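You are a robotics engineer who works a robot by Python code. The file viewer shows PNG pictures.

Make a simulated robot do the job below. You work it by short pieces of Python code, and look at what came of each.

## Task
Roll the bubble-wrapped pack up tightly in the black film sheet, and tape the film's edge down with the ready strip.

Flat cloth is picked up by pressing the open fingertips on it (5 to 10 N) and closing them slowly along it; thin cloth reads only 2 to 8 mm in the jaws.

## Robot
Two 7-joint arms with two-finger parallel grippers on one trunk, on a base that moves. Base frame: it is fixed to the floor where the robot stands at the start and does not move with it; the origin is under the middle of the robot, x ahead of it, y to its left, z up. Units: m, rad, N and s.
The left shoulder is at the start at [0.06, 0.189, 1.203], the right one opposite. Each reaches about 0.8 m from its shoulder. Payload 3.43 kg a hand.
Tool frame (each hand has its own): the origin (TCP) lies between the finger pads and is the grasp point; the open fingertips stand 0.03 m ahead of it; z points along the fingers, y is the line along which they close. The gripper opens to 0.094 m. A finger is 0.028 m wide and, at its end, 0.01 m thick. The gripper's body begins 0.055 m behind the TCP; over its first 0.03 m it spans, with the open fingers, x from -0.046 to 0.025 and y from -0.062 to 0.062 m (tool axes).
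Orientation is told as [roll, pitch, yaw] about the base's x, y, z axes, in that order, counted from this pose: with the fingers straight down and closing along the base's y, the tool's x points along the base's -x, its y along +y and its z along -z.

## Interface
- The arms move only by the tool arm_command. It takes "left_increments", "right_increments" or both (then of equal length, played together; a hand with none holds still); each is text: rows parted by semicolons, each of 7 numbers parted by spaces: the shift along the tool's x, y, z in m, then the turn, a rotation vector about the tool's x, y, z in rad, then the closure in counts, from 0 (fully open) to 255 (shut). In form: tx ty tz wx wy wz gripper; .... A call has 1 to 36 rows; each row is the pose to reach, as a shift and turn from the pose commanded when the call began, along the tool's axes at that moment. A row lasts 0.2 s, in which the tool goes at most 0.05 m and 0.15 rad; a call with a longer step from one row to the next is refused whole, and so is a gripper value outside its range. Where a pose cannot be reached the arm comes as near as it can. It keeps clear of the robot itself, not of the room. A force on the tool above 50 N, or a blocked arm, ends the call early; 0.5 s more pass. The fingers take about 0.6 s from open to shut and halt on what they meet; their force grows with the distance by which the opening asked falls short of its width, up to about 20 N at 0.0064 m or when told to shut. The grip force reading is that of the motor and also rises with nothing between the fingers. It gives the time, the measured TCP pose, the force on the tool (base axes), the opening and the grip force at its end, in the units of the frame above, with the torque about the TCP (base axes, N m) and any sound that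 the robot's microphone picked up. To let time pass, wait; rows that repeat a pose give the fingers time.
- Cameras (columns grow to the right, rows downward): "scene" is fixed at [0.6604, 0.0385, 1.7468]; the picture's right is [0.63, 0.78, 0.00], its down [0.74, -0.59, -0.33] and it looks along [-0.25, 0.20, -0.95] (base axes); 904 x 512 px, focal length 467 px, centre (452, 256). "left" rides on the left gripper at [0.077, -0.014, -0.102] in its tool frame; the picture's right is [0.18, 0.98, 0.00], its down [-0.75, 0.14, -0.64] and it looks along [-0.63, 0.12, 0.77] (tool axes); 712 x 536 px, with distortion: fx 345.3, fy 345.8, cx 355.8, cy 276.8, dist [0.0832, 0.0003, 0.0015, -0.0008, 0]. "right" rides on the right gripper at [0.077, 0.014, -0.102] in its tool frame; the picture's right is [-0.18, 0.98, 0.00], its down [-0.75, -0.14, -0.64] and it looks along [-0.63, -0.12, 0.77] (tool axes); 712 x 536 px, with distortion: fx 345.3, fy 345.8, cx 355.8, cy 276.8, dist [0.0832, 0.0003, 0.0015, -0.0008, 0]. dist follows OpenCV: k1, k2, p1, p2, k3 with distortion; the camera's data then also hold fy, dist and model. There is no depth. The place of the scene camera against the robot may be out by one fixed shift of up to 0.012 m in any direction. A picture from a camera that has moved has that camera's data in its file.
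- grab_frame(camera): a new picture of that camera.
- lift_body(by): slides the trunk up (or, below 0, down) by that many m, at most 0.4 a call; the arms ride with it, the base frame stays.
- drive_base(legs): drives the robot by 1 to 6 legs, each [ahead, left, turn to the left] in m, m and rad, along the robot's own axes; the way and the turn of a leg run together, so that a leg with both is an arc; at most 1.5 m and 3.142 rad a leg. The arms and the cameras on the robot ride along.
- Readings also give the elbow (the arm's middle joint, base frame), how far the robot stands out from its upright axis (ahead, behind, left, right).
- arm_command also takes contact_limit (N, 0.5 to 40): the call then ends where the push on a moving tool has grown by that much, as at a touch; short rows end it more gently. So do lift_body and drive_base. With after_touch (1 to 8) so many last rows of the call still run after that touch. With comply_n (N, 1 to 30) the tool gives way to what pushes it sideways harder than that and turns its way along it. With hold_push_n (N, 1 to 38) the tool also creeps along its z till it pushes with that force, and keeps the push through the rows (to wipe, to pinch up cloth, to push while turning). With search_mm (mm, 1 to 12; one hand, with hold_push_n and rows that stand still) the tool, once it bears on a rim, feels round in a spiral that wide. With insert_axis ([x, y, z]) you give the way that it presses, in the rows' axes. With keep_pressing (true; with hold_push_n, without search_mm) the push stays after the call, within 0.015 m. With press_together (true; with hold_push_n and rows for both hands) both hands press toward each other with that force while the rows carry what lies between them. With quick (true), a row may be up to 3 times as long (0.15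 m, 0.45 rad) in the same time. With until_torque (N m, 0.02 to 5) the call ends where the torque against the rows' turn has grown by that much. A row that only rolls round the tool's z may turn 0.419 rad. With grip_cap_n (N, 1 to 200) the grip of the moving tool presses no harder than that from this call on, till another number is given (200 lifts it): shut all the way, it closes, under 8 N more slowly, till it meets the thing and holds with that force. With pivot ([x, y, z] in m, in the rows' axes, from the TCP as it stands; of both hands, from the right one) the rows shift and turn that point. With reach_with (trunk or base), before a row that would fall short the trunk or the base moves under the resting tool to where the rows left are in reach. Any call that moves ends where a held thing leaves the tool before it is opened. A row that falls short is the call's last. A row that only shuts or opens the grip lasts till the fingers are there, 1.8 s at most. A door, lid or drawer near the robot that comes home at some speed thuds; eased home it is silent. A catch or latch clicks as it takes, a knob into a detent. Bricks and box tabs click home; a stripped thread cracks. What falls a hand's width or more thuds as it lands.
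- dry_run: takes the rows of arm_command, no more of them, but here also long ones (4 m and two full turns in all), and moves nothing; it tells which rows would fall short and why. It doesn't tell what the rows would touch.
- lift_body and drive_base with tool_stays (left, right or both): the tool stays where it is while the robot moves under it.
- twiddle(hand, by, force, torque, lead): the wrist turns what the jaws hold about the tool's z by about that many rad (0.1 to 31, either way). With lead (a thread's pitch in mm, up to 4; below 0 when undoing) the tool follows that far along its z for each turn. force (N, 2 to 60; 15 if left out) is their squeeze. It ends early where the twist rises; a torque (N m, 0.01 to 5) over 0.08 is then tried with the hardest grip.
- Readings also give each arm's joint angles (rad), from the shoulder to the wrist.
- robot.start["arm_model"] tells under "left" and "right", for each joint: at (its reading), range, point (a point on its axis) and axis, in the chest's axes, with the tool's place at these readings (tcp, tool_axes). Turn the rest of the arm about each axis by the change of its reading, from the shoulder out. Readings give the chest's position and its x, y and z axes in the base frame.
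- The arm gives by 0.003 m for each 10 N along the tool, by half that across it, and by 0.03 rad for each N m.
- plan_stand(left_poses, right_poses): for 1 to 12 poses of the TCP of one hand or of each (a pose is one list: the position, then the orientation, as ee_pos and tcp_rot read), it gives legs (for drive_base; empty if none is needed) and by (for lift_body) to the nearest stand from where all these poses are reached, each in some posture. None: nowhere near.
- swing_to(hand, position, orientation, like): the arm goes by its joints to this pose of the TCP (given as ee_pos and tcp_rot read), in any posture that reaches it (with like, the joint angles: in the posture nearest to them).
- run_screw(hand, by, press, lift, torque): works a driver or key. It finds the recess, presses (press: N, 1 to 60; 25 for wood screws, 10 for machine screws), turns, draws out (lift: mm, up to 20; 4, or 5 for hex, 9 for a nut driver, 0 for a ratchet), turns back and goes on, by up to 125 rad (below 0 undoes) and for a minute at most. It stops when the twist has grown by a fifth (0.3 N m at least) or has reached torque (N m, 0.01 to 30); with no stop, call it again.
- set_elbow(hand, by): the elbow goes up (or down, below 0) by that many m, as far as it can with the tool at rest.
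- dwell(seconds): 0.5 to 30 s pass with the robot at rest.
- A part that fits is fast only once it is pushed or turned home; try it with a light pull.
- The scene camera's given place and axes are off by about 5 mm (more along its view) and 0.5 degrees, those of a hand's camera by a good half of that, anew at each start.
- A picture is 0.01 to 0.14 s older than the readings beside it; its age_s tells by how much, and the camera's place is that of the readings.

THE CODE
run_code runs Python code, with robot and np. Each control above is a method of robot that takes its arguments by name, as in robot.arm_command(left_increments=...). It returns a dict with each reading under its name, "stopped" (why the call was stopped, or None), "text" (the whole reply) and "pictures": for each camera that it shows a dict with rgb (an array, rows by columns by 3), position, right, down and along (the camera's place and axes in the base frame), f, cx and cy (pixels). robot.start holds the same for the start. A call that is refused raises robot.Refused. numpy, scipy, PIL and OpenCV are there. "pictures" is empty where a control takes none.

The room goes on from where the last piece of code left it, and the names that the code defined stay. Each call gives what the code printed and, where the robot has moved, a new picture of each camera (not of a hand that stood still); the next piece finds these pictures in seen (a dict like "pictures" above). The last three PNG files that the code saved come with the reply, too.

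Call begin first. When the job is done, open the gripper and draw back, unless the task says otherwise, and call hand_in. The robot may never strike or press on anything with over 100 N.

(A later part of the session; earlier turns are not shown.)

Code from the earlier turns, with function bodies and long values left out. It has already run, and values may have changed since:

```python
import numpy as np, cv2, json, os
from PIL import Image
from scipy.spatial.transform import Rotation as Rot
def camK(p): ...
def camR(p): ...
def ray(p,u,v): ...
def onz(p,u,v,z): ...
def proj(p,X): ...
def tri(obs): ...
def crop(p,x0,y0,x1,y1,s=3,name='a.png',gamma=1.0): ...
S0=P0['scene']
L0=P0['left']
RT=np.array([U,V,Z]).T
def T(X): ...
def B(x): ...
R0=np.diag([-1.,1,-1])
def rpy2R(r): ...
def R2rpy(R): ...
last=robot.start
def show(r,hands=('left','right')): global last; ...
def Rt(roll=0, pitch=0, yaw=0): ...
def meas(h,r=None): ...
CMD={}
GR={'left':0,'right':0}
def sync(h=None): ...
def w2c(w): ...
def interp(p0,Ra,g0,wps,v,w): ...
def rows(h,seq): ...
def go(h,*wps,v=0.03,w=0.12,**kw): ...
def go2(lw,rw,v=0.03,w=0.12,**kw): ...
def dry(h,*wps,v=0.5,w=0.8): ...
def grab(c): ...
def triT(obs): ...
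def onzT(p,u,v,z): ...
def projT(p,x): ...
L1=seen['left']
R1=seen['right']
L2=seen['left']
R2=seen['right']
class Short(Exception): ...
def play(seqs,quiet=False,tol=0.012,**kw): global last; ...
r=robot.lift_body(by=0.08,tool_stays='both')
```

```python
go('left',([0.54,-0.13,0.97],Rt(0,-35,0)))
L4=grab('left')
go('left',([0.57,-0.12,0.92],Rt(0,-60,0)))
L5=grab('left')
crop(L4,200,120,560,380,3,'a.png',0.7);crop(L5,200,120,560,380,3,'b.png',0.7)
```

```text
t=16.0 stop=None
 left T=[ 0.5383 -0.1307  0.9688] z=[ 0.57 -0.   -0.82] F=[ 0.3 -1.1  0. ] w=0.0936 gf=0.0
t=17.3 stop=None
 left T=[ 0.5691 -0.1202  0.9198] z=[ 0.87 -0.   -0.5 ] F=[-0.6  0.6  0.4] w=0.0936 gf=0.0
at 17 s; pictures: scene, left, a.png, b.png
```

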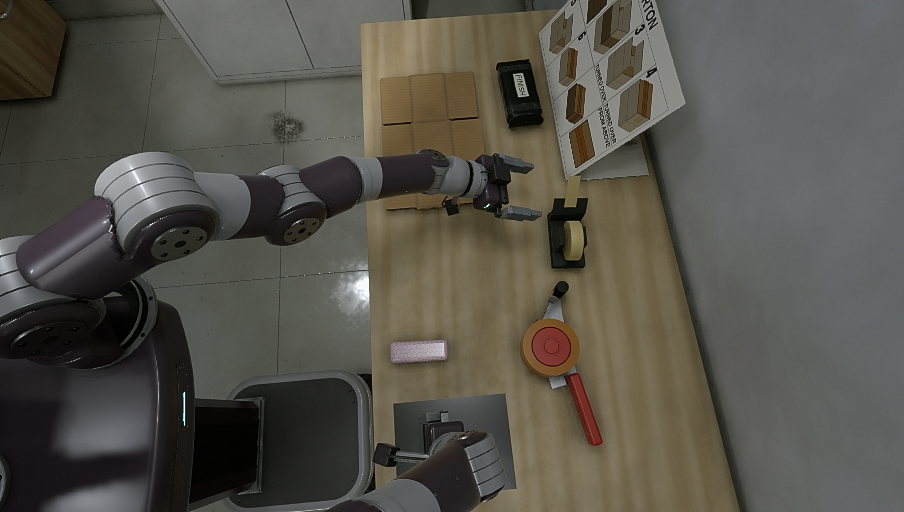

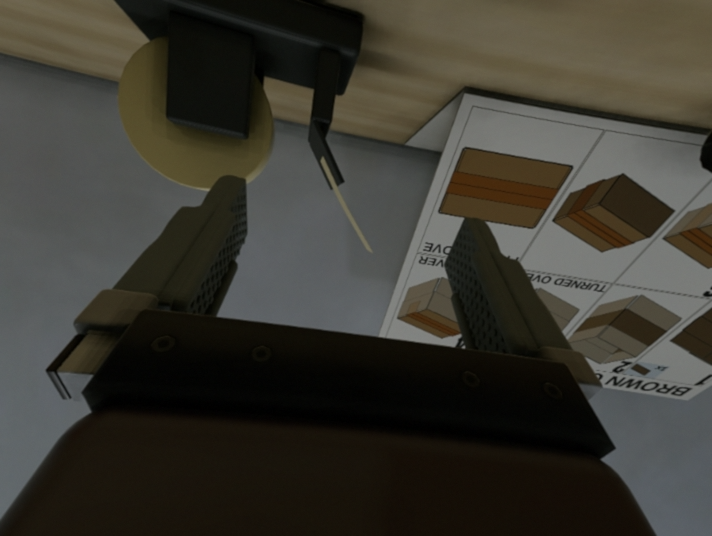

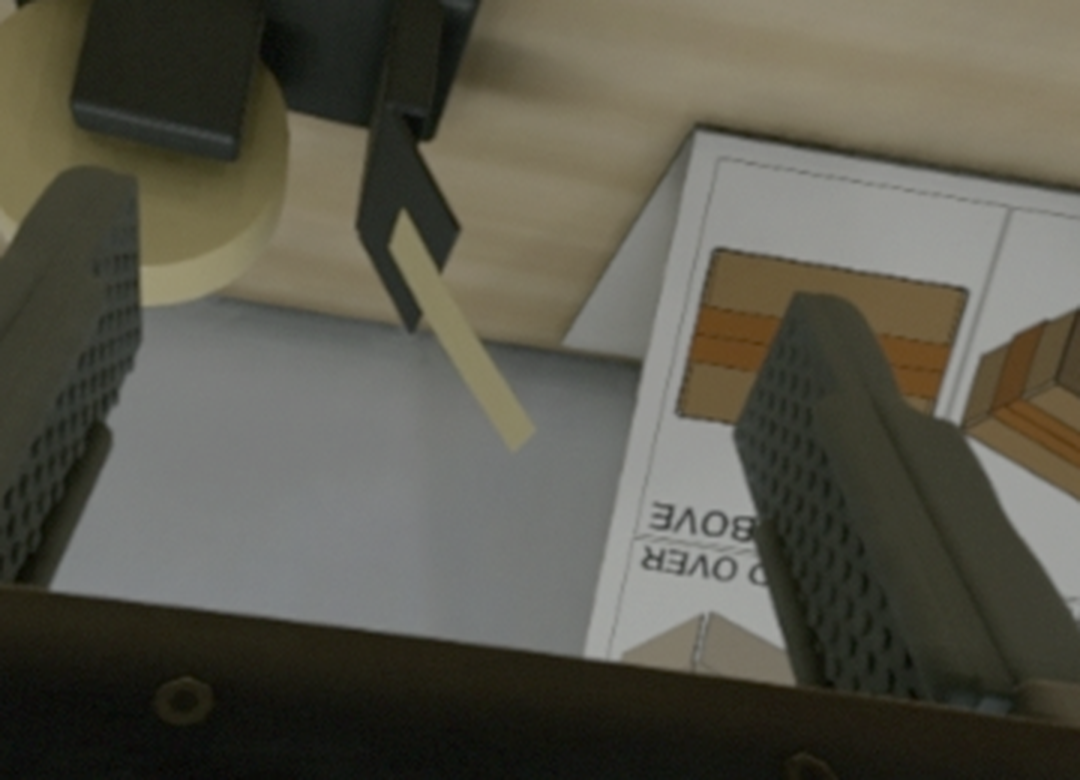

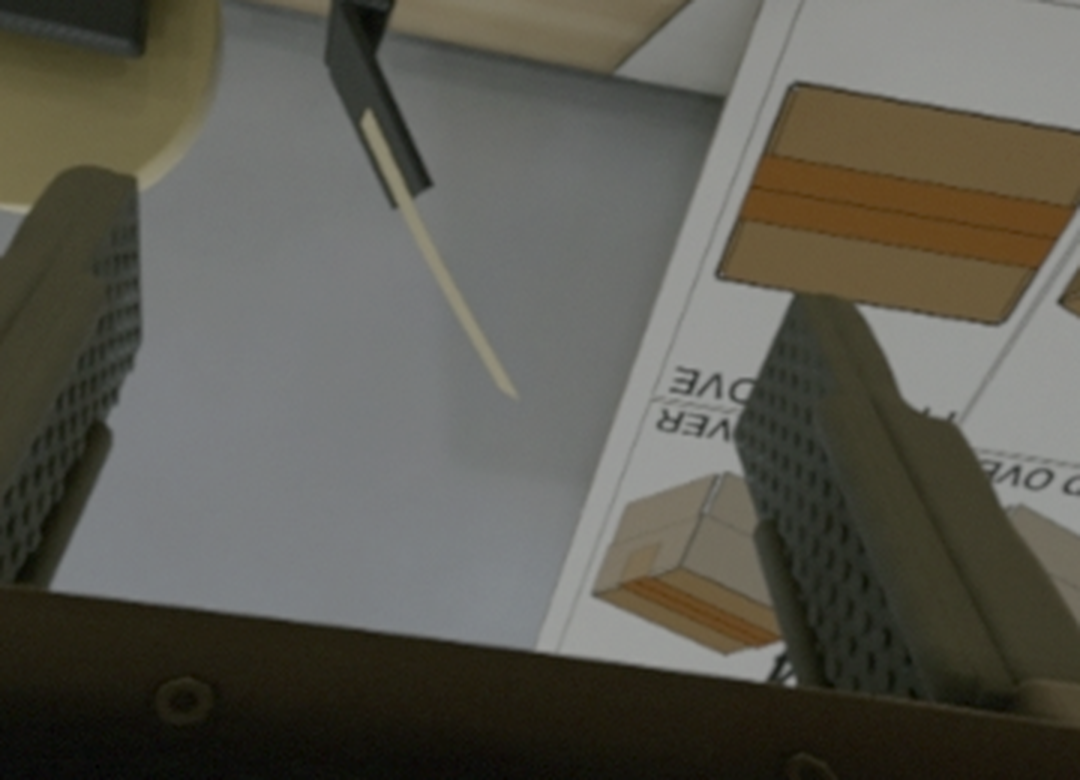

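```python
a=triT([(L4,334.3,189),(L5,322.7,156),(S0,564.8,207),(L0,646,222.3)]);print('root near',a)
b=triT([(L4,329.7,201.7),(S0,576,207),(L0,654.5,242)]);print('root far',b)
c=triT([(L4,379,263.3),(L5,372.7,253.3),(S0,567.7,176)]);print('tip near',c)
d=triT([(L4,371.7,270.7),(S0,580.3,176)]);print('tip far',d)
print(c[0]-a[0],np.linalg.norm(c[0]-a[0]), b[0]-a[0], d[0]-c[0])
print('hand only',triT([(L4,334.3,189),(L5,322.7,156),(L0,646,222.3)]),triT([(L4,379,263.3),(L5,372.7,253.3)]))
go('left',([0.48,-0.16,0.99],Rt(0,-35,0)),([0.36,-0.30,0.97],Rt(0,0,0)),([0.28,-0.398,0.90],Rt(0,0,0)))
L6=grab('left')
crop(L6,230,100,480,350,4,'a.png',0.7)
```

```text
root near (array([ 0.6662, -0.1406,  0.8689]), array([0.001 , 0.0015, 0.0037, 0.0052]))
root far (array([ 0.6907, -0.1425,  0.8674]), array([0.0008, 0.0038, 0.0045]))
tip near (array([ 0.668 , -0.0975,  0.9243]), array([0.0009, 0.0013, 0.0019]))
tip far (array([ 0.6935, -0.0978,  0.9228]), array([0.001, 0.001]))
[0.0018 0.0431 0.0554] 0.07022917075113783 [ 0.0245 -0.0019 -0.0015] [ 0.0255 -0.0003 -0.0015]
hand only (array([ 0.6617, -0.1417,  0.8702]), array([0.002 , 0.0019, 0.0039])) (array([ 0.6659, -0.0987,  0.9241]), array([0.0004, 0.0004]))
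t=21.2 stop=None
 left T=[ 0.2786 -0.4005  0.9008] z=[ 0. -0. -1.] F=[-1.7  0.3 -0.3] w=0.0936 gf=0.1
at 21 s; pictures: scene, left, a.png
```

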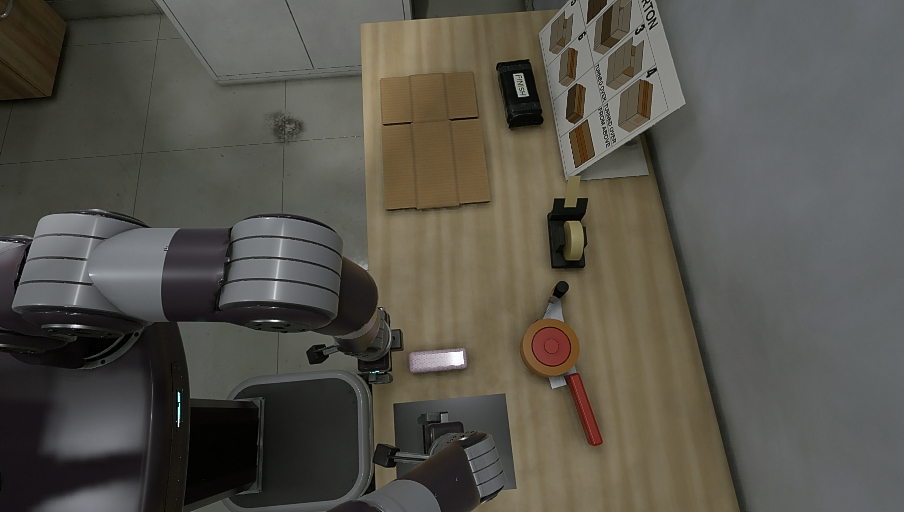

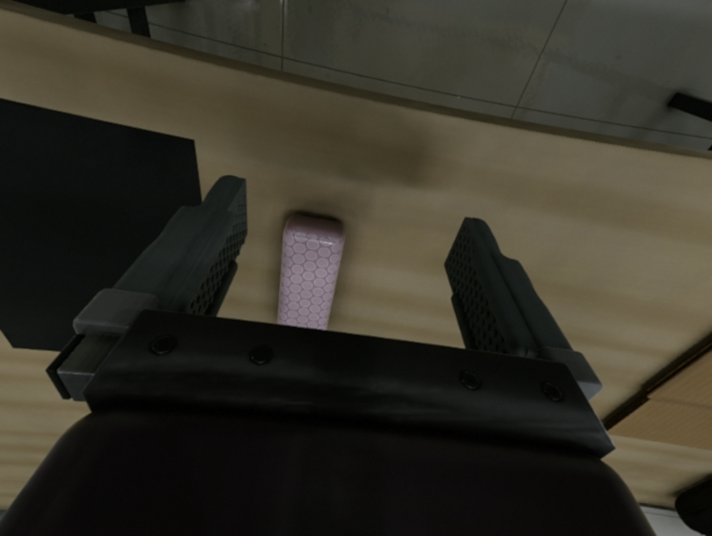

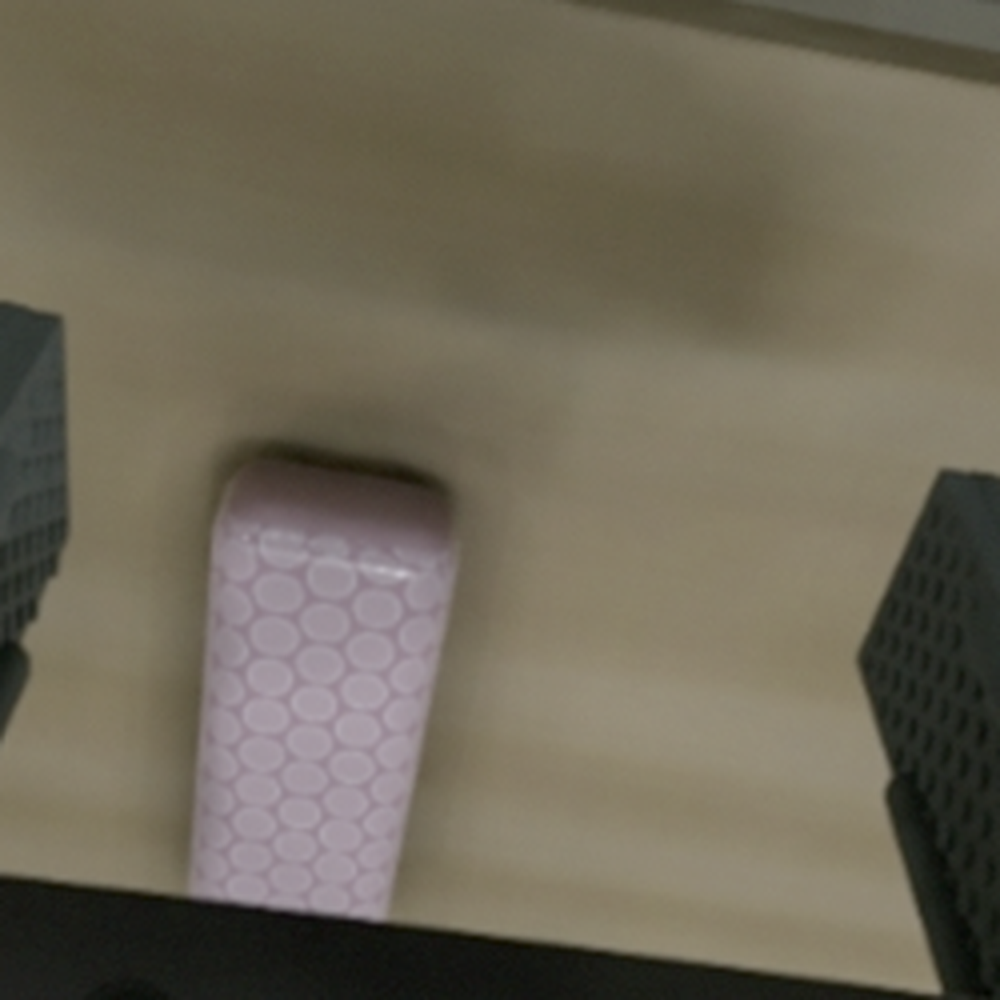

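```python
Sa=grab('scene'); r=robot.dwell(seconds=1.0); Sb=grab('scene'); L6=grab('left'); R6=grab('right')
def pinkmask(p):
    im=p['rgb'].astype(float); r_,g_,b_=im[...,0],im[...,1],im[...,2]
    return cv2.GaussianBlur((b_-g_)/(r_+g_+b_+1)*3,(0,0),0.7)
def blob(p,seed,thr=-0.06):
    m=(pinkmask(p)>thr).astype(np.uint8); n,lab=cv2.connectedComponents(m)
    return lab==lab[seed[1],seed[0]]
for S in (Sa,Sb):
    m=blob(S,(430,360)); ys,xs=np.nonzero(m); print(xs.mean(),ys.mean(),m.sum())
from scipy.optimize import least_squares
from scipy.spatial import ConvexHull
def contour(m):
    c=max(cv2.findContours(m.astype(np.uint8),cv2.RETR_EXTERNAL,cv2.CHAIN_APPROX_NONE)[0],key=len)[:,0].astype(float); return c
dirs=np.random.default_rng(0).normal(size=(150,3));dirs/=np.linalg.norm(dirs,axis=1)[:,None]
def boxpts(c,yaw,L,W,H,rad):
    cs=np.array([[a*(L/2-rad),b*(W/2-rad),d*(H/2-rad)] for a in(-1,1) for b in(-1,1) for d in(-1,1)])
    P=(cs[:,None]+rad*dirs[None]).reshape(-1,3)
    return P@Rot.from_euler('z',yaw).as_matrix().T+c
def sdist(p,P,c):
    q=projT(p,P); E=ConvexHull(q).equations
    return (c@E[:,:2].T+E[:,2]).max(1)+0.5
obs=[(L2,contour(blob(L2,(290,220)))),(L1,contour(blob(L1,(268,70)))),(R2,contour(blob(R2,(620,100)))),(L0,contour(blob(L0,(110,115))))]
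obs=[(p,c[(c[:,1]>3)&((c[:,0]<175)|(p is not L0))]) for p,c in obs]
def res(x): 
    P=boxpts(np.array([x[0],x[1],x[2]]),x[3],x[4],x[5],x[6],x[7]); return np.concatenate([sdist(p,P,c) for p,c in obs])
s=least_squares(res,[0.345,-0.398,0.81,0,0.11,0.038,0.025,0.007],loss='soft_l1',x_scale=[1,1,1,20,1,1,1,1],diff_step=1e-3)
print(s.x,np.sqrt(np.mean(s.fun**2)),[len(c) for p,c in obs])
crop(Sb,360,300,620,512,4,'a.png'); Image.fromarray(R6['rgb']).save('b.png')
```

```text
441.4474807856533 361.77028181041845 1171
441.4837606837607 361.817094017094 1170
[ 0.344  -0.3999  0.8108 -0.0268  0.1139  0.0388  0.0203  0.0101] 2.1269359220824606 [384, 299, 416, 262]
at 22 s; pictures: scene, a.png, b.png
```

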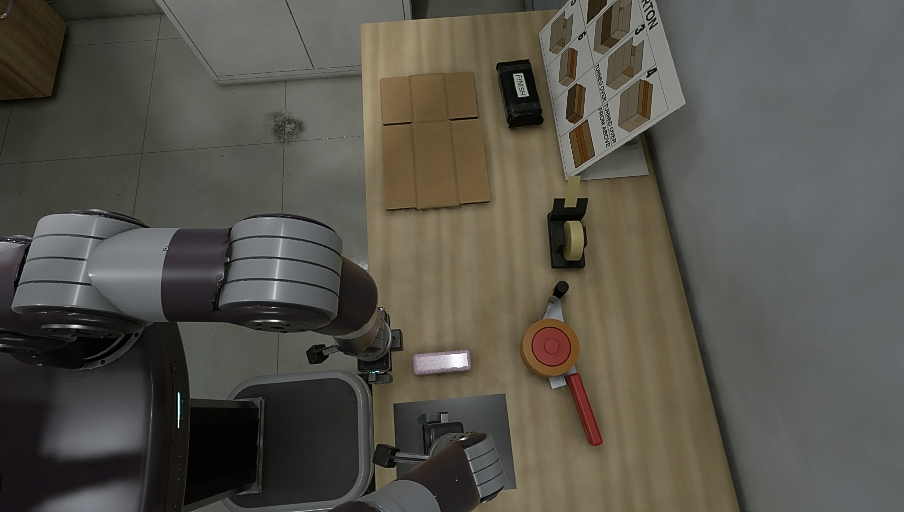

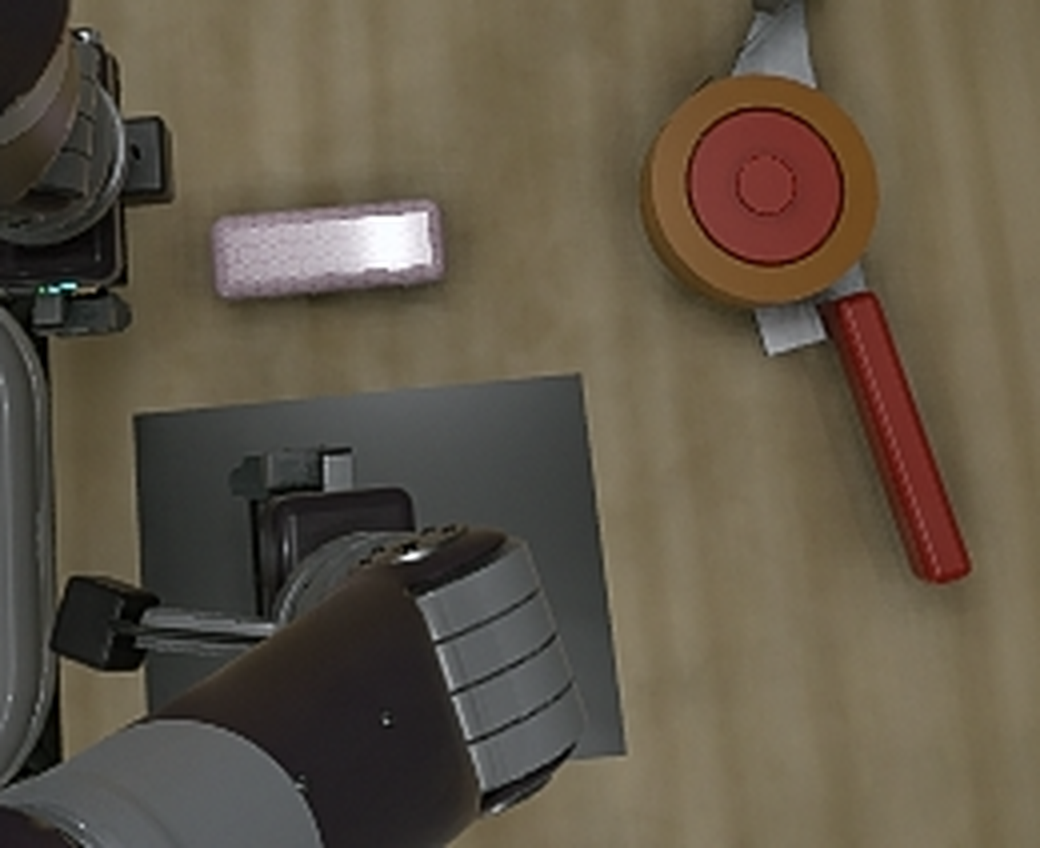

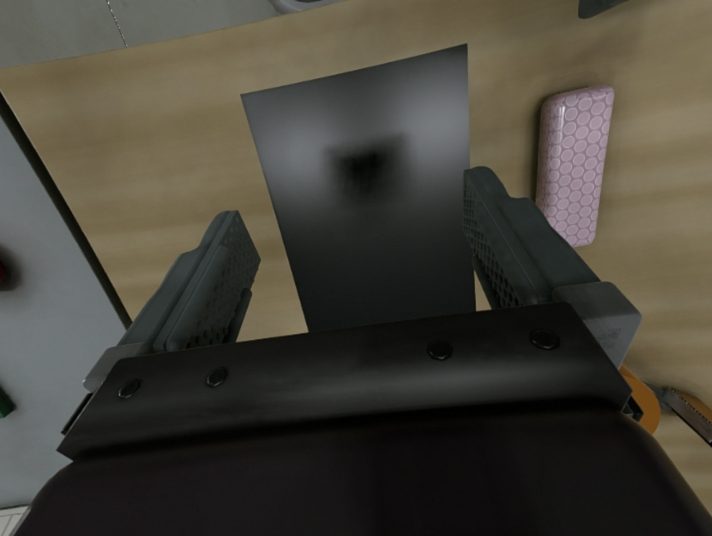

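```python
print(onzT(Sb,441.5,361.8,0.82))
go('left',([0.38,-0.33,0.88],Rt(),255),([0.38,-0.33,0.845],Rt(),255))
r=go('left',([0.38,-0.33,0.815],Rt(),255),v=0.002,contact_limit=2.5)
r=robot.dwell(seconds=0.5);show(r,['left']); sync('left')
go('left',([0.38,-0.33,0.88],Rt(),255),([0.39,-0.422,0.88],Rt(),255),([0.39,-0.422,0.865],Rt(),255))
r=go('left',([0.39,-0.422,0.84],Rt(),255),v=0.002,contact_limit=2.5)
r=robot.dwell(seconds=0.5);show(r,['left']); sync('left')
Lp=grab('left'); Image.fromarray(Lp['rgb']).save('a.png')
go('left',([0.39,-0.422,0.90],Rt(),255))
```

```text
[ 0.3902 -0.4228  0.82  ]
t=24.2 stop=None
 left T=[ 0.3803 -0.3325  0.8449] z=[ 0.   -0.01 -1.  ] F=[-0.2 -0.  -0.6] w=0.0000 gf=15.8
  >> stopped in row 10 (left hand): the force on the tool changed by as much as was asked; the commanded pose now lies on the row's line, as far along as the tool got
t=26.7 stop=stopped in row 10 (left hand): the force on the tool changed by as much as was asked; the commanded pose now lies on the row's line, as far along as the tool got
 left T=[ 0.3782 -0.3313  0.8299] z=[ 0.   -0.01 -1.  ] F=[0.2 0.1 0.7] w=0.0000 gf=16.1
t=27.2 stop=None
 left T=[ 0.3781 -0.3313  0.8299] z=[ 0.   -0.01 -1.  ] F=[0.4 0.1 0.9] w=0.0000 gf=16.4
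t=29.0 stop=None
 left T=[ 0.3928 -0.423   0.8664] z=[-0.  0. -1.] F=[ 0.  -0.9  0.5] w=0.0000 gf=15.3
  >> stopped in row 7 (left hand): the force on the tool changed by as much as was asked; the commanded pose now lies on the row's line, as far along as the tool got
t=30.9 stop=stopped in row 7 (left hand): the force on the tool changed by as much as was asked; the commanded pose now lies on the row's line, as far along as the tool got
 left T=[ 0.3901 -0.4223  0.853 ] z=[-0.  0. -1.] F=[-0.3  0.5  1.1] w=0.0000 gf=15.7
t=31.5 stop=None
 left T=[ 0.39   -0.4223  0.853 ] z=[-0.  0. -1.] F=[ 0.2  0.2 -0.2] w=0.0000 gf=16.2
t=33.1 stop=None
 left T=[ 0.3931 -0.4215  0.9006] z=[ 0.  0. -1.] F=[-0.1  0.3  1.2] w=0.0000 gf=16.0
at 33 s; pictures: scene, left, a.png
```

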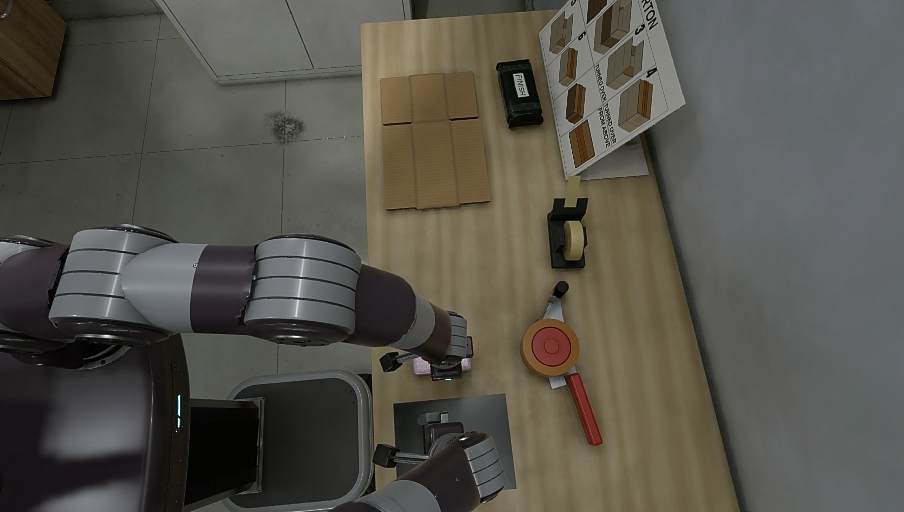

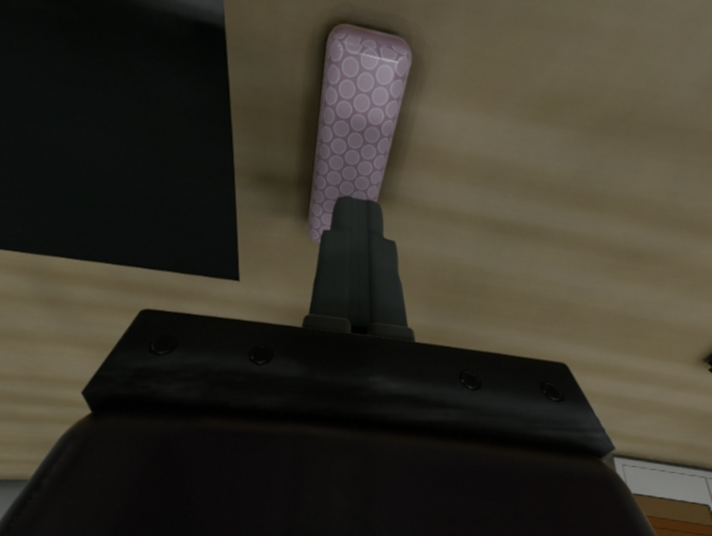

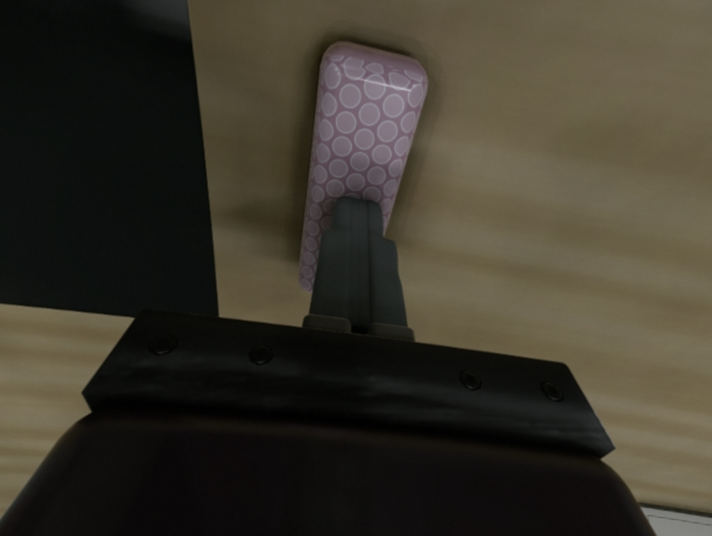

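```python
AM=robot.start['arm_model']
def fk(h,q):
    m=AM[h]; R=np.eye(3); t=np.zeros(3); pts=[]; axs=[]
    for i in range(7):
        p=np.array(m['point'][i]); a=np.array(m['axis'][i]); a=a/np.linalg.norm(a)
        pts.append(R@p+t); axs.append(R@a)
        Ri=Rot.from_rotvec(a*(q[i]-m['at'][i])).as_matrix()
        t=R@(p-Ri@p)+t; R=R@Ri
    return R@np.array(m['tcp'])+t, R@np.array(m['tool_axes']).T, np.array(pts), np.array(axs)
def chest(r=None):
    r=r or last; return T(r['chest position']), RT.T@np.array(r['chest axes']).T
def fkT(h,q,ch=None):
    c,Rc=ch or chest(); p,R,pts,axs=fk(h,q); return c+Rc@p,Rc@R,c+pts@Rc.T,axs@Rc.T
for h in ('left','right'):
    p,R,pts,_=fkT(h,last[h+'_joint angles']); print(h,p,meas(h)[0],Rot.from_matrix(R.T@meas(h)[1]).magnitude()); print(pts)
print(chest())
def ik(h,p,R,q0,ch=None,it=80):
    q=np.array(q0,float); lo,hi=np.array(AM[h]['range']).T; lo=lo+0.03;hi=hi-0.03; q=np.clip(q,lo,hi)
    for k in range(it):
        pp,RR,pts,axs=fkT(h,q,ch)
        e=np.r_[p-pp,0.2*Rot.from_matrix(R@RR.T).as_rotvec()]
        if np.linalg.norm(e)<2e-4: break
        J=np.vstack([np.cross(axs,pp-pts).T,0.2*axs.T]); act=np.ones(7)
        for _ in range(3):
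            Ja=J*act; dq=Ja.T@np.linalg.solve(Ja@Ja.T+1e-4*np.eye(6),e)
            blk=((q<=lo+1e-6)&(dq<0))|((q>=hi-1e-6)&(dq>0))
            if not blk.any(): break
            act[blk]=0
        dq*=min(1,0.3/max(np.abs(dq).max(),1e-9)); q=np.clip(q+dq,lo,hi)
    return q,np.linalg.norm(e)
def Rv(a): return Rot.from_euler('y',a,degrees=True).as_matrix()
def Ru(a): return Rot.from_euler('x',a,degrees=True).as_matrix()
def Rz(a): return Rot.from_euler('z',a,degrees=True).as_matrix()
# rolling along u: left hand, closing along u, leaning outward 20 deg
for zc in (1.28,1.40):
  for uc in (-0.09,0.0):
    ch=(np.array([uc,-0.576,zc]),np.eye(3))
    for yaw in (90,-90):
        q=last['left_joint angles']; out=[]
        for a in (0,-30,-60,-30,0,15,30,45,60):
            R=Rv(a)@Ru(-20)@Rt(0,0,yaw); tip=np.array([0.38,-0.546,0.815]); q,e=ik('left',tip-0.03*R[:,2],R,q,ch)
            out.append('%d:%.3f'%(a,e))
        print(zc,uc,yaw,out,q.round(2))
```

```text
left [ 0.3913 -0.4234  0.9026] [ 0.3931 -0.4215  0.9006] 0.0019249041005850098
[[-0.0311 -0.3701  1.1915]
 [-0.031  -0.3701  1.2915]
 [ 0.1159 -0.3888  1.3487]
 [ 0.2769 -0.4093  1.3546]
 [ 0.3359 -0.4169  1.2827]
 [ 0.3915 -0.424   1.1076]
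 [ 0.3915 -0.4238  1.0376]]
right [ 0.3595 -0.5823  0.9807] [ 0.3603 -0.5805  0.98  ] 0.000717922060180359
[[-0.0322 -0.7478  1.1914]
 [-0.032  -0.7478  1.2914]
 [ 0.097  -0.7     1.3708]
 [ 0.2485 -0.6437  1.3873]
 [ 0.3197 -0.6173  1.3333]
 [ 0.4131 -0.5826  1.1786]
 [ 0.3948 -0.5825  1.111 ]]
(array([-0.0896, -0.5583,  1.2911]), array([[ 1.    ,  0.0027,  0.0025],
       [-0.0027,  1.    ,  0.0004],
       [-0.0026, -0.0004,  1.    ]]))
1.28 -0.09 90 ['0:0.000', '-30:0.000', '-60:0.022', '-30:0.000', '0:0.000', '15:0.000', '30:0.032', '45:0.079', '60:0.126'] [-0.15  1.82 -0.42  1.27  0.57  0.93  1.58]
1.28 -0.09 -90 ['0:0.000', '-30:0.025', '-60:0.118', '-30:0.029', '0:0.000', '15:0.000', '30:0.032', '45:0.079', '60:0.126'] [-0.15  1.82 -0.42  1.27  0.57  0.93 -1.56]
1.28 0.0 90 ['0:0.000', '-30:0.003', '-60:0.061', '-30:0.003', '0:0.000', '15:0.000', '30:0.000', '45:0.042', '60:0.089'] [-0.17  1.81 -0.42  1.47  0.59  0.93  1.5 ]
1.28 0.0 -90 ['0:0.000', '-30:0.063', '-60:0.000', '-30:0.000', '0:0.000', '15:0.000', '30:0.000', '45:0.000', '60:0.036'] [-0.15  2.24 -0.25  0.26 -2.66 -1.85  1.81]
1.4 -0.09 90 ['0:0.000', '-30:0.000', '-60:0.020', '-30:0.000', '0:0.000', '15:0.009', '30:0.055', '45:0.101', '60:0.148'] [-0.15  1.91 -0.07  0.89  0.56  0.93  1.56]
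1.4 -0.09 -90 ['0:0.000', '-30:0.031', '-60:0.129', '-30:0.031', '0:0.000', '15:0.009', '30:0.055', '45:0.101', '60:0.148'] [-0.15  1.91 -0.07  0.89  0.56  0.93 -1.58]
1.4 0.0 90 ['0:0.000', '-30:0.000', '-60:0.043', '-30:0.000', '0:0.000', '15:0.000', '30:0.011', '45:0.060', '60:0.108'] [-0.17  1.94 -0.08  1.01  0.58  0.93  1.5 ]
1.4 0.0 -90 ['0:0.000', '-30:0.057', '-60:0.000', '-30:0.000', '0:0.000', '15:0.000', '30:0.000', '45:0.047', '60:0.095'] [-0.15  2.12 -0.11  0.58 -2.71 -1.46  1.65]
at 33 s; pictures: none, as the robot has not moved
```

```python
def fix(h,n=1):
    # re-anchor to the measured pose and go to the intended pose again
    for _ in range(n):
        tgt=CMD[h]; sync(h); go(h,(tgt[0],tgt[1],None,2),quiet=True)
def tipat(tip,R): return np.array(tip,float)-0.03*R[:,2]
def force(h,s=0.5):
    global last
    last=robot.dwell(seconds=s); return T(last[h+'_wrist_force'])
go('right',([0.29,-0.74,0.94],Rt(0,0,30)))
go('left',([0.40,-0.54,0.90],Rt(),255),([0.40,-0.54,0.842],Rt(),255),quiet=True); fix('left')
f0=force('left'); print('free',f0,meas('left')[0])
r=go('left',([0.40,-0.54,0.826],Rt(),255),v=0.001,contact_limit=2.5)
print('touch',force('left'),meas('left')[0])
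p=CMD['left'][0].copy()
go('left',(p+[0,0,-0.0015],Rt(),255,2),quiet=True); print(force('left'),meas('left')[0])
for k in range(4):
    r=go('left',(p+[0,0.003*(k+1),-0.0015],Rt(),255,2),quiet=True); print(T(r['left_wrist_force']),force('left'),meas('left')[0])
```

```text
t=35.5 stop=None
 right T=[ 0.2908 -0.7393  0.9384] z=[-0. -0. -1.] F=[ 0.7  0.5 -0.3] w=0.0940 gf=0.1
free [-0.0802 -0.4166  0.2   ] [ 0.4008 -0.541   0.8415]
  >> stopped in row 13 (left hand): the force on the tool changed by as much as was asked; the commanded pose now lies on the row's line, as far along as the tool got
t=42.3 stop=stopped in row 13 (left hand): the force on the tool changed by as much as was asked; the commanded pose now lies on the row's line, as far along as the tool got
 left T=[ 0.4026 -0.5404  0.8318] z=[-0. -0. -1.] F=[-0.7 -0.7  0.5] w=0.0000 gf=15.6
touch [-0.521  -0.8358  0.9   ] [ 0.4026 -0.5404  0.8318]
[0.5262 0.1147 2.2   ] [ 0.4028 -0.5407  0.8317]
[-0.9376 -0.7556  2.8   ] [-0.0267 -0.1389  2.5   ] [ 0.4032 -0.5393  0.8312]
[-1.0739 -1.0894  1.9   ] [ 0.3631 -0.358   2.3   ] [ 0.4023 -0.536   0.8308]
[ 0.3071 -0.2752  2.7   ] [ 0.6434 -0.772   3.6   ] [ 0.4022 -0.5321  0.8307]
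[-0.4166  0.0802  2.7   ] [ 0.4243 -1.1619  2.    ] [ 0.4042 -0.5288  0.8307]
at 49 s; pictures: scene, right, left
```

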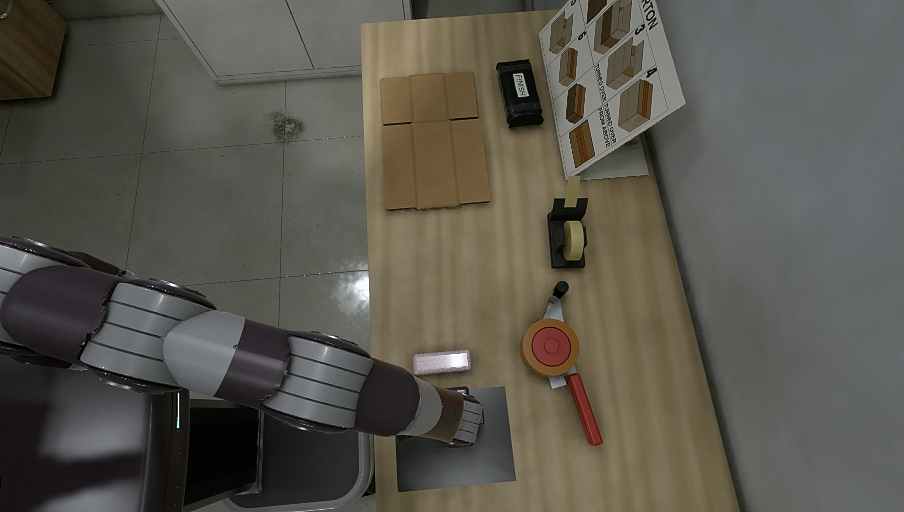

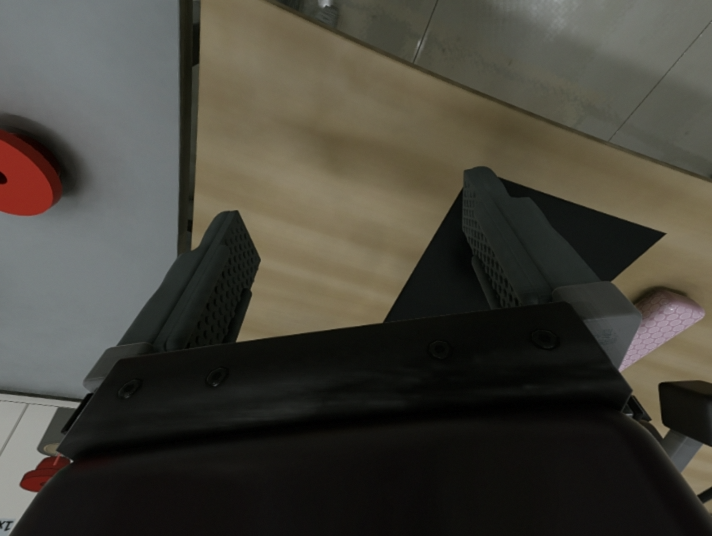

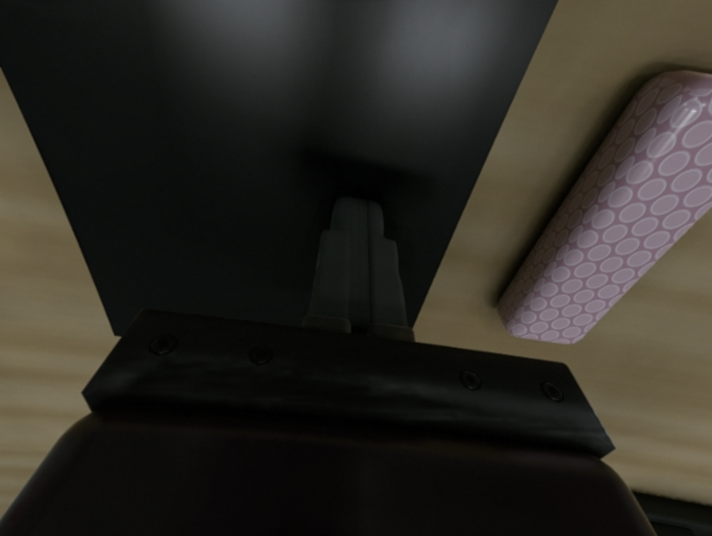

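```python
Lc=seen['left']
print([onzT(Lc,*q,0.801) for q in [(558,0),(490,150),(412,325),(114,335),(0,68)]])
e=np.mean([onzT(Lc,*q,0.801)[1] for q in [(558,0),(490,150),(412,325)]]); print('edge v',e)
go('left',(CMD['left'][0]+[0,0,0.02],Rt(),255),quiet=True)
W=0.04
go('left',([0.40,e-0.008-W/2,0.845],Rt(),w2c(W)),([0.40,e-0.008-W/2,0.840],Rt(),w2c(W),3),quiet=True); fix('left')
go('right',([0.27,-0.68,0.92],Rt(0,-20,40)),quiet=True)
r=go('left',([0.40,e-0.008-W/2,0.826],Rt()),v=0.002,contact_limit=2.5)
La=grab('left'); crop(La,150,60,560,340,3,'a.png',0.55)
p=CMD['left'][0].copy()
r=go('left',(p,Rt(),w2c(W),4),(p,Rt(),255,14),hold_push_n=6)
Lb=grab('left'); crop(Lb,150,60,560,340,3,'b.png',0.55)
```

```text
[array([ 0.3223, -0.486 ,  0.801 ]), array([ 0.3641, -0.4859,  0.801 ]), array([ 0.4626, -0.4866,  0.801 ]), array([ 0.4984, -0.6465,  0.801 ]), array([ 0.3711, -0.6467,  0.801 ])]
edge v -0.4861789615374994
  >> stopped in row 6 (left hand): the force on the tool changed by as much as was asked; the commanded pose now lies on the row's line, as far along as the tool got
t=54.9 stop=stopped in row 6 (left hand): the force on the tool changed by as much as was asked; the commanded pose now lies on the row's line, as far along as the tool got
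 left T=[ 0.3971 -0.5152  0.8312] z=[ 0.   -0.01 -1.  ] F=[ 0.3 -0.3  0.2] w=0.0400 gf=0.1
t=58.8 stop=None
 left T=[ 0.3974 -0.5149  0.8309] z=[ 0.  0. -1.] F=[0.4 1.6 5.9] w=0.0018 gf=19.9
at 59 s; pictures: scene, right, left, a.png, b.png
```

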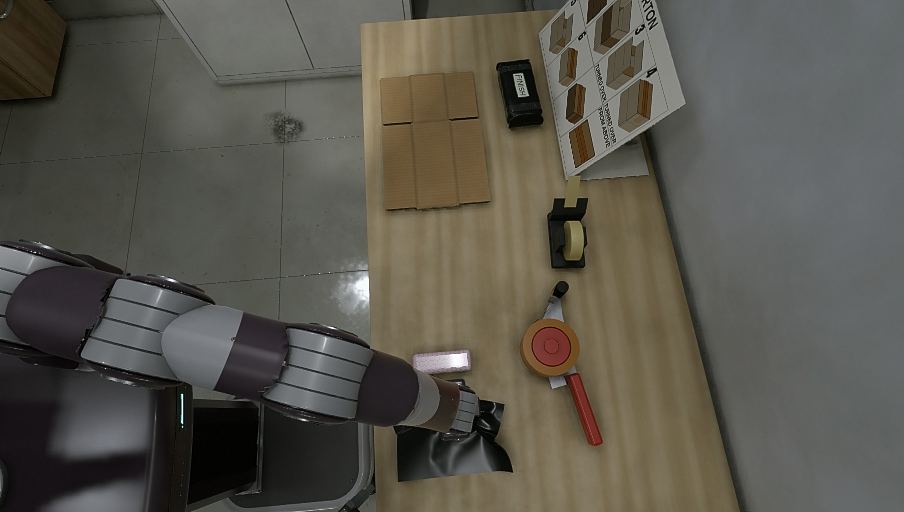

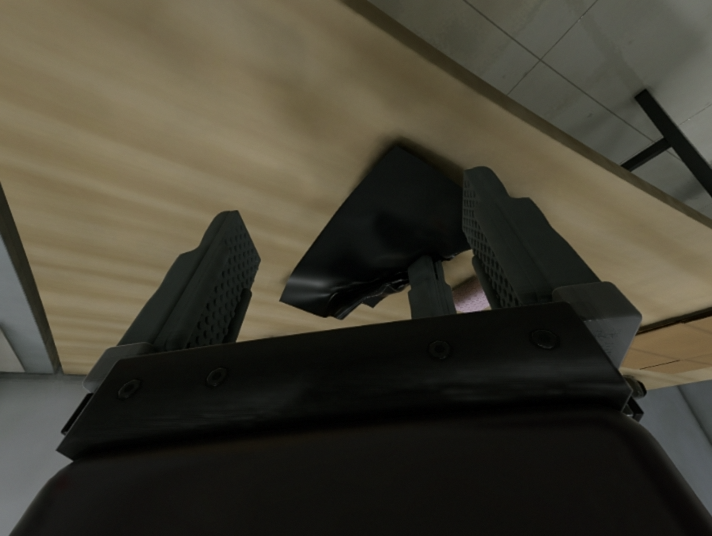

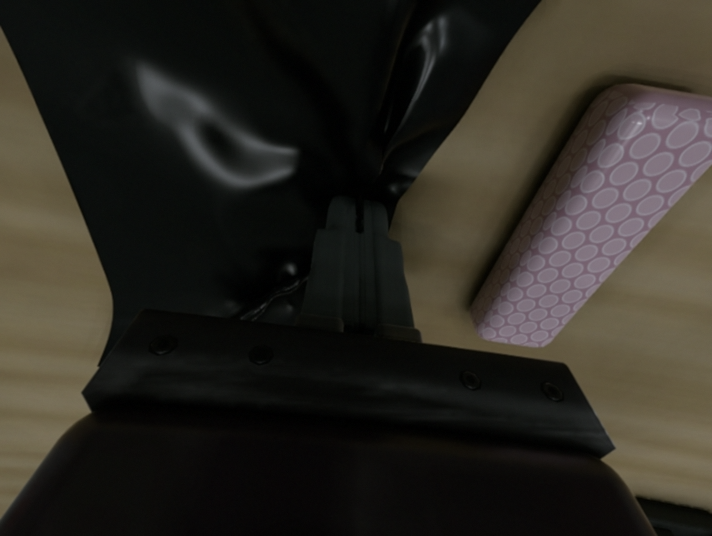

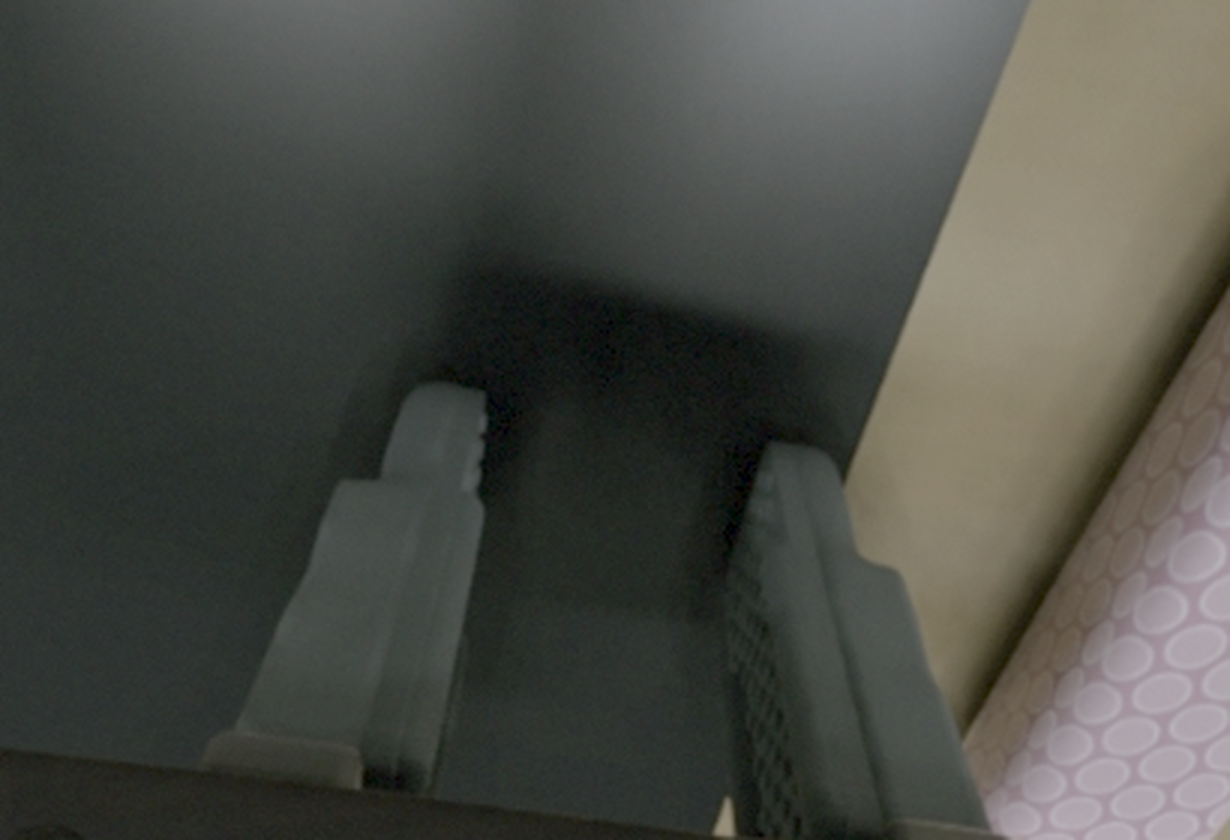

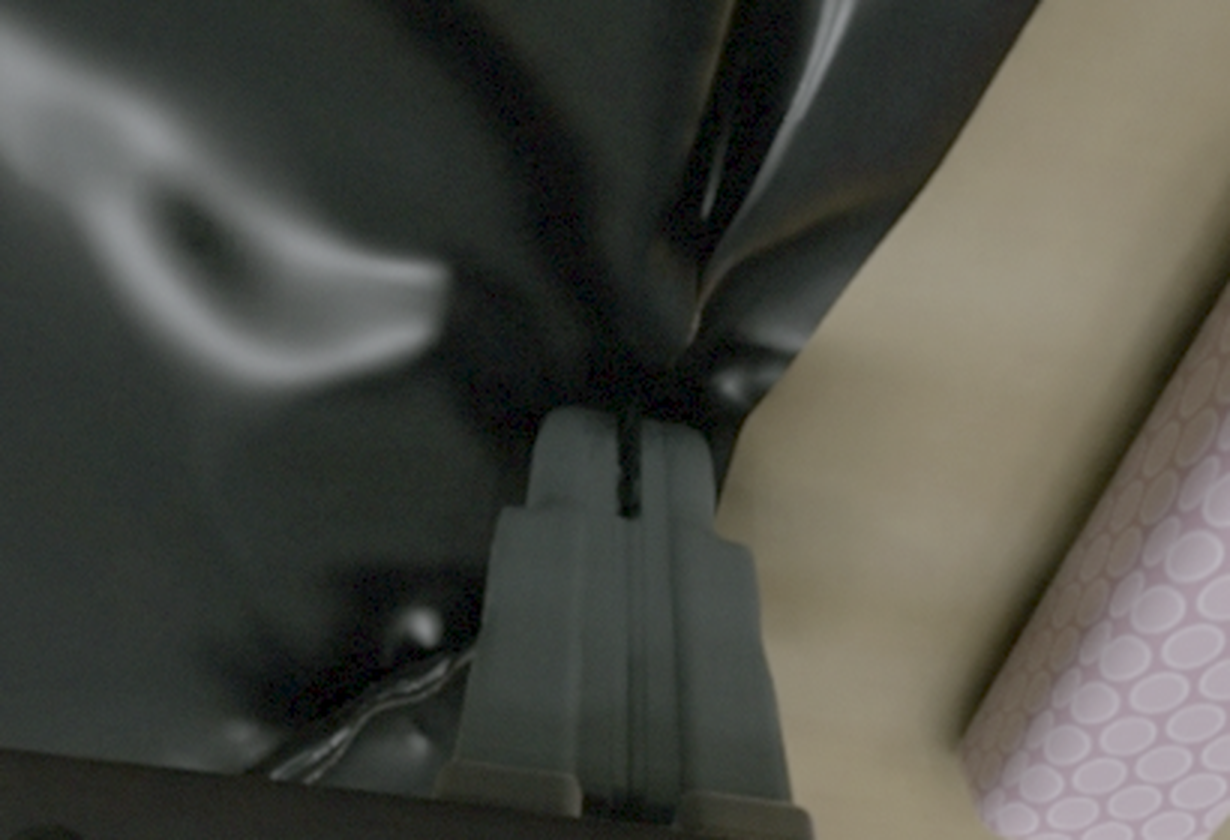

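```python
import time
t0=time.time()
pp=CMD['left'][0].copy()
go('left',(pp+[0,0,0.035],Rt()),v=0.006)
print(time.time()-t0)
crop(grab('scene'),370,370,550,512,6,'a.png',0.6)
crop(grab('right'),240,100,520,340,4,'b.png',0.55)
```

```text
t=60.7 stop=None
 left T=[ 0.3973 -0.5151  0.8629] z=[ 0.  0. -1.] F=[ 0.7 -0.1 -0.3] w=0.0019 gf=20.2
4.9445130825042725
at 61 s; pictures: scene, left, a.png, b.png
```

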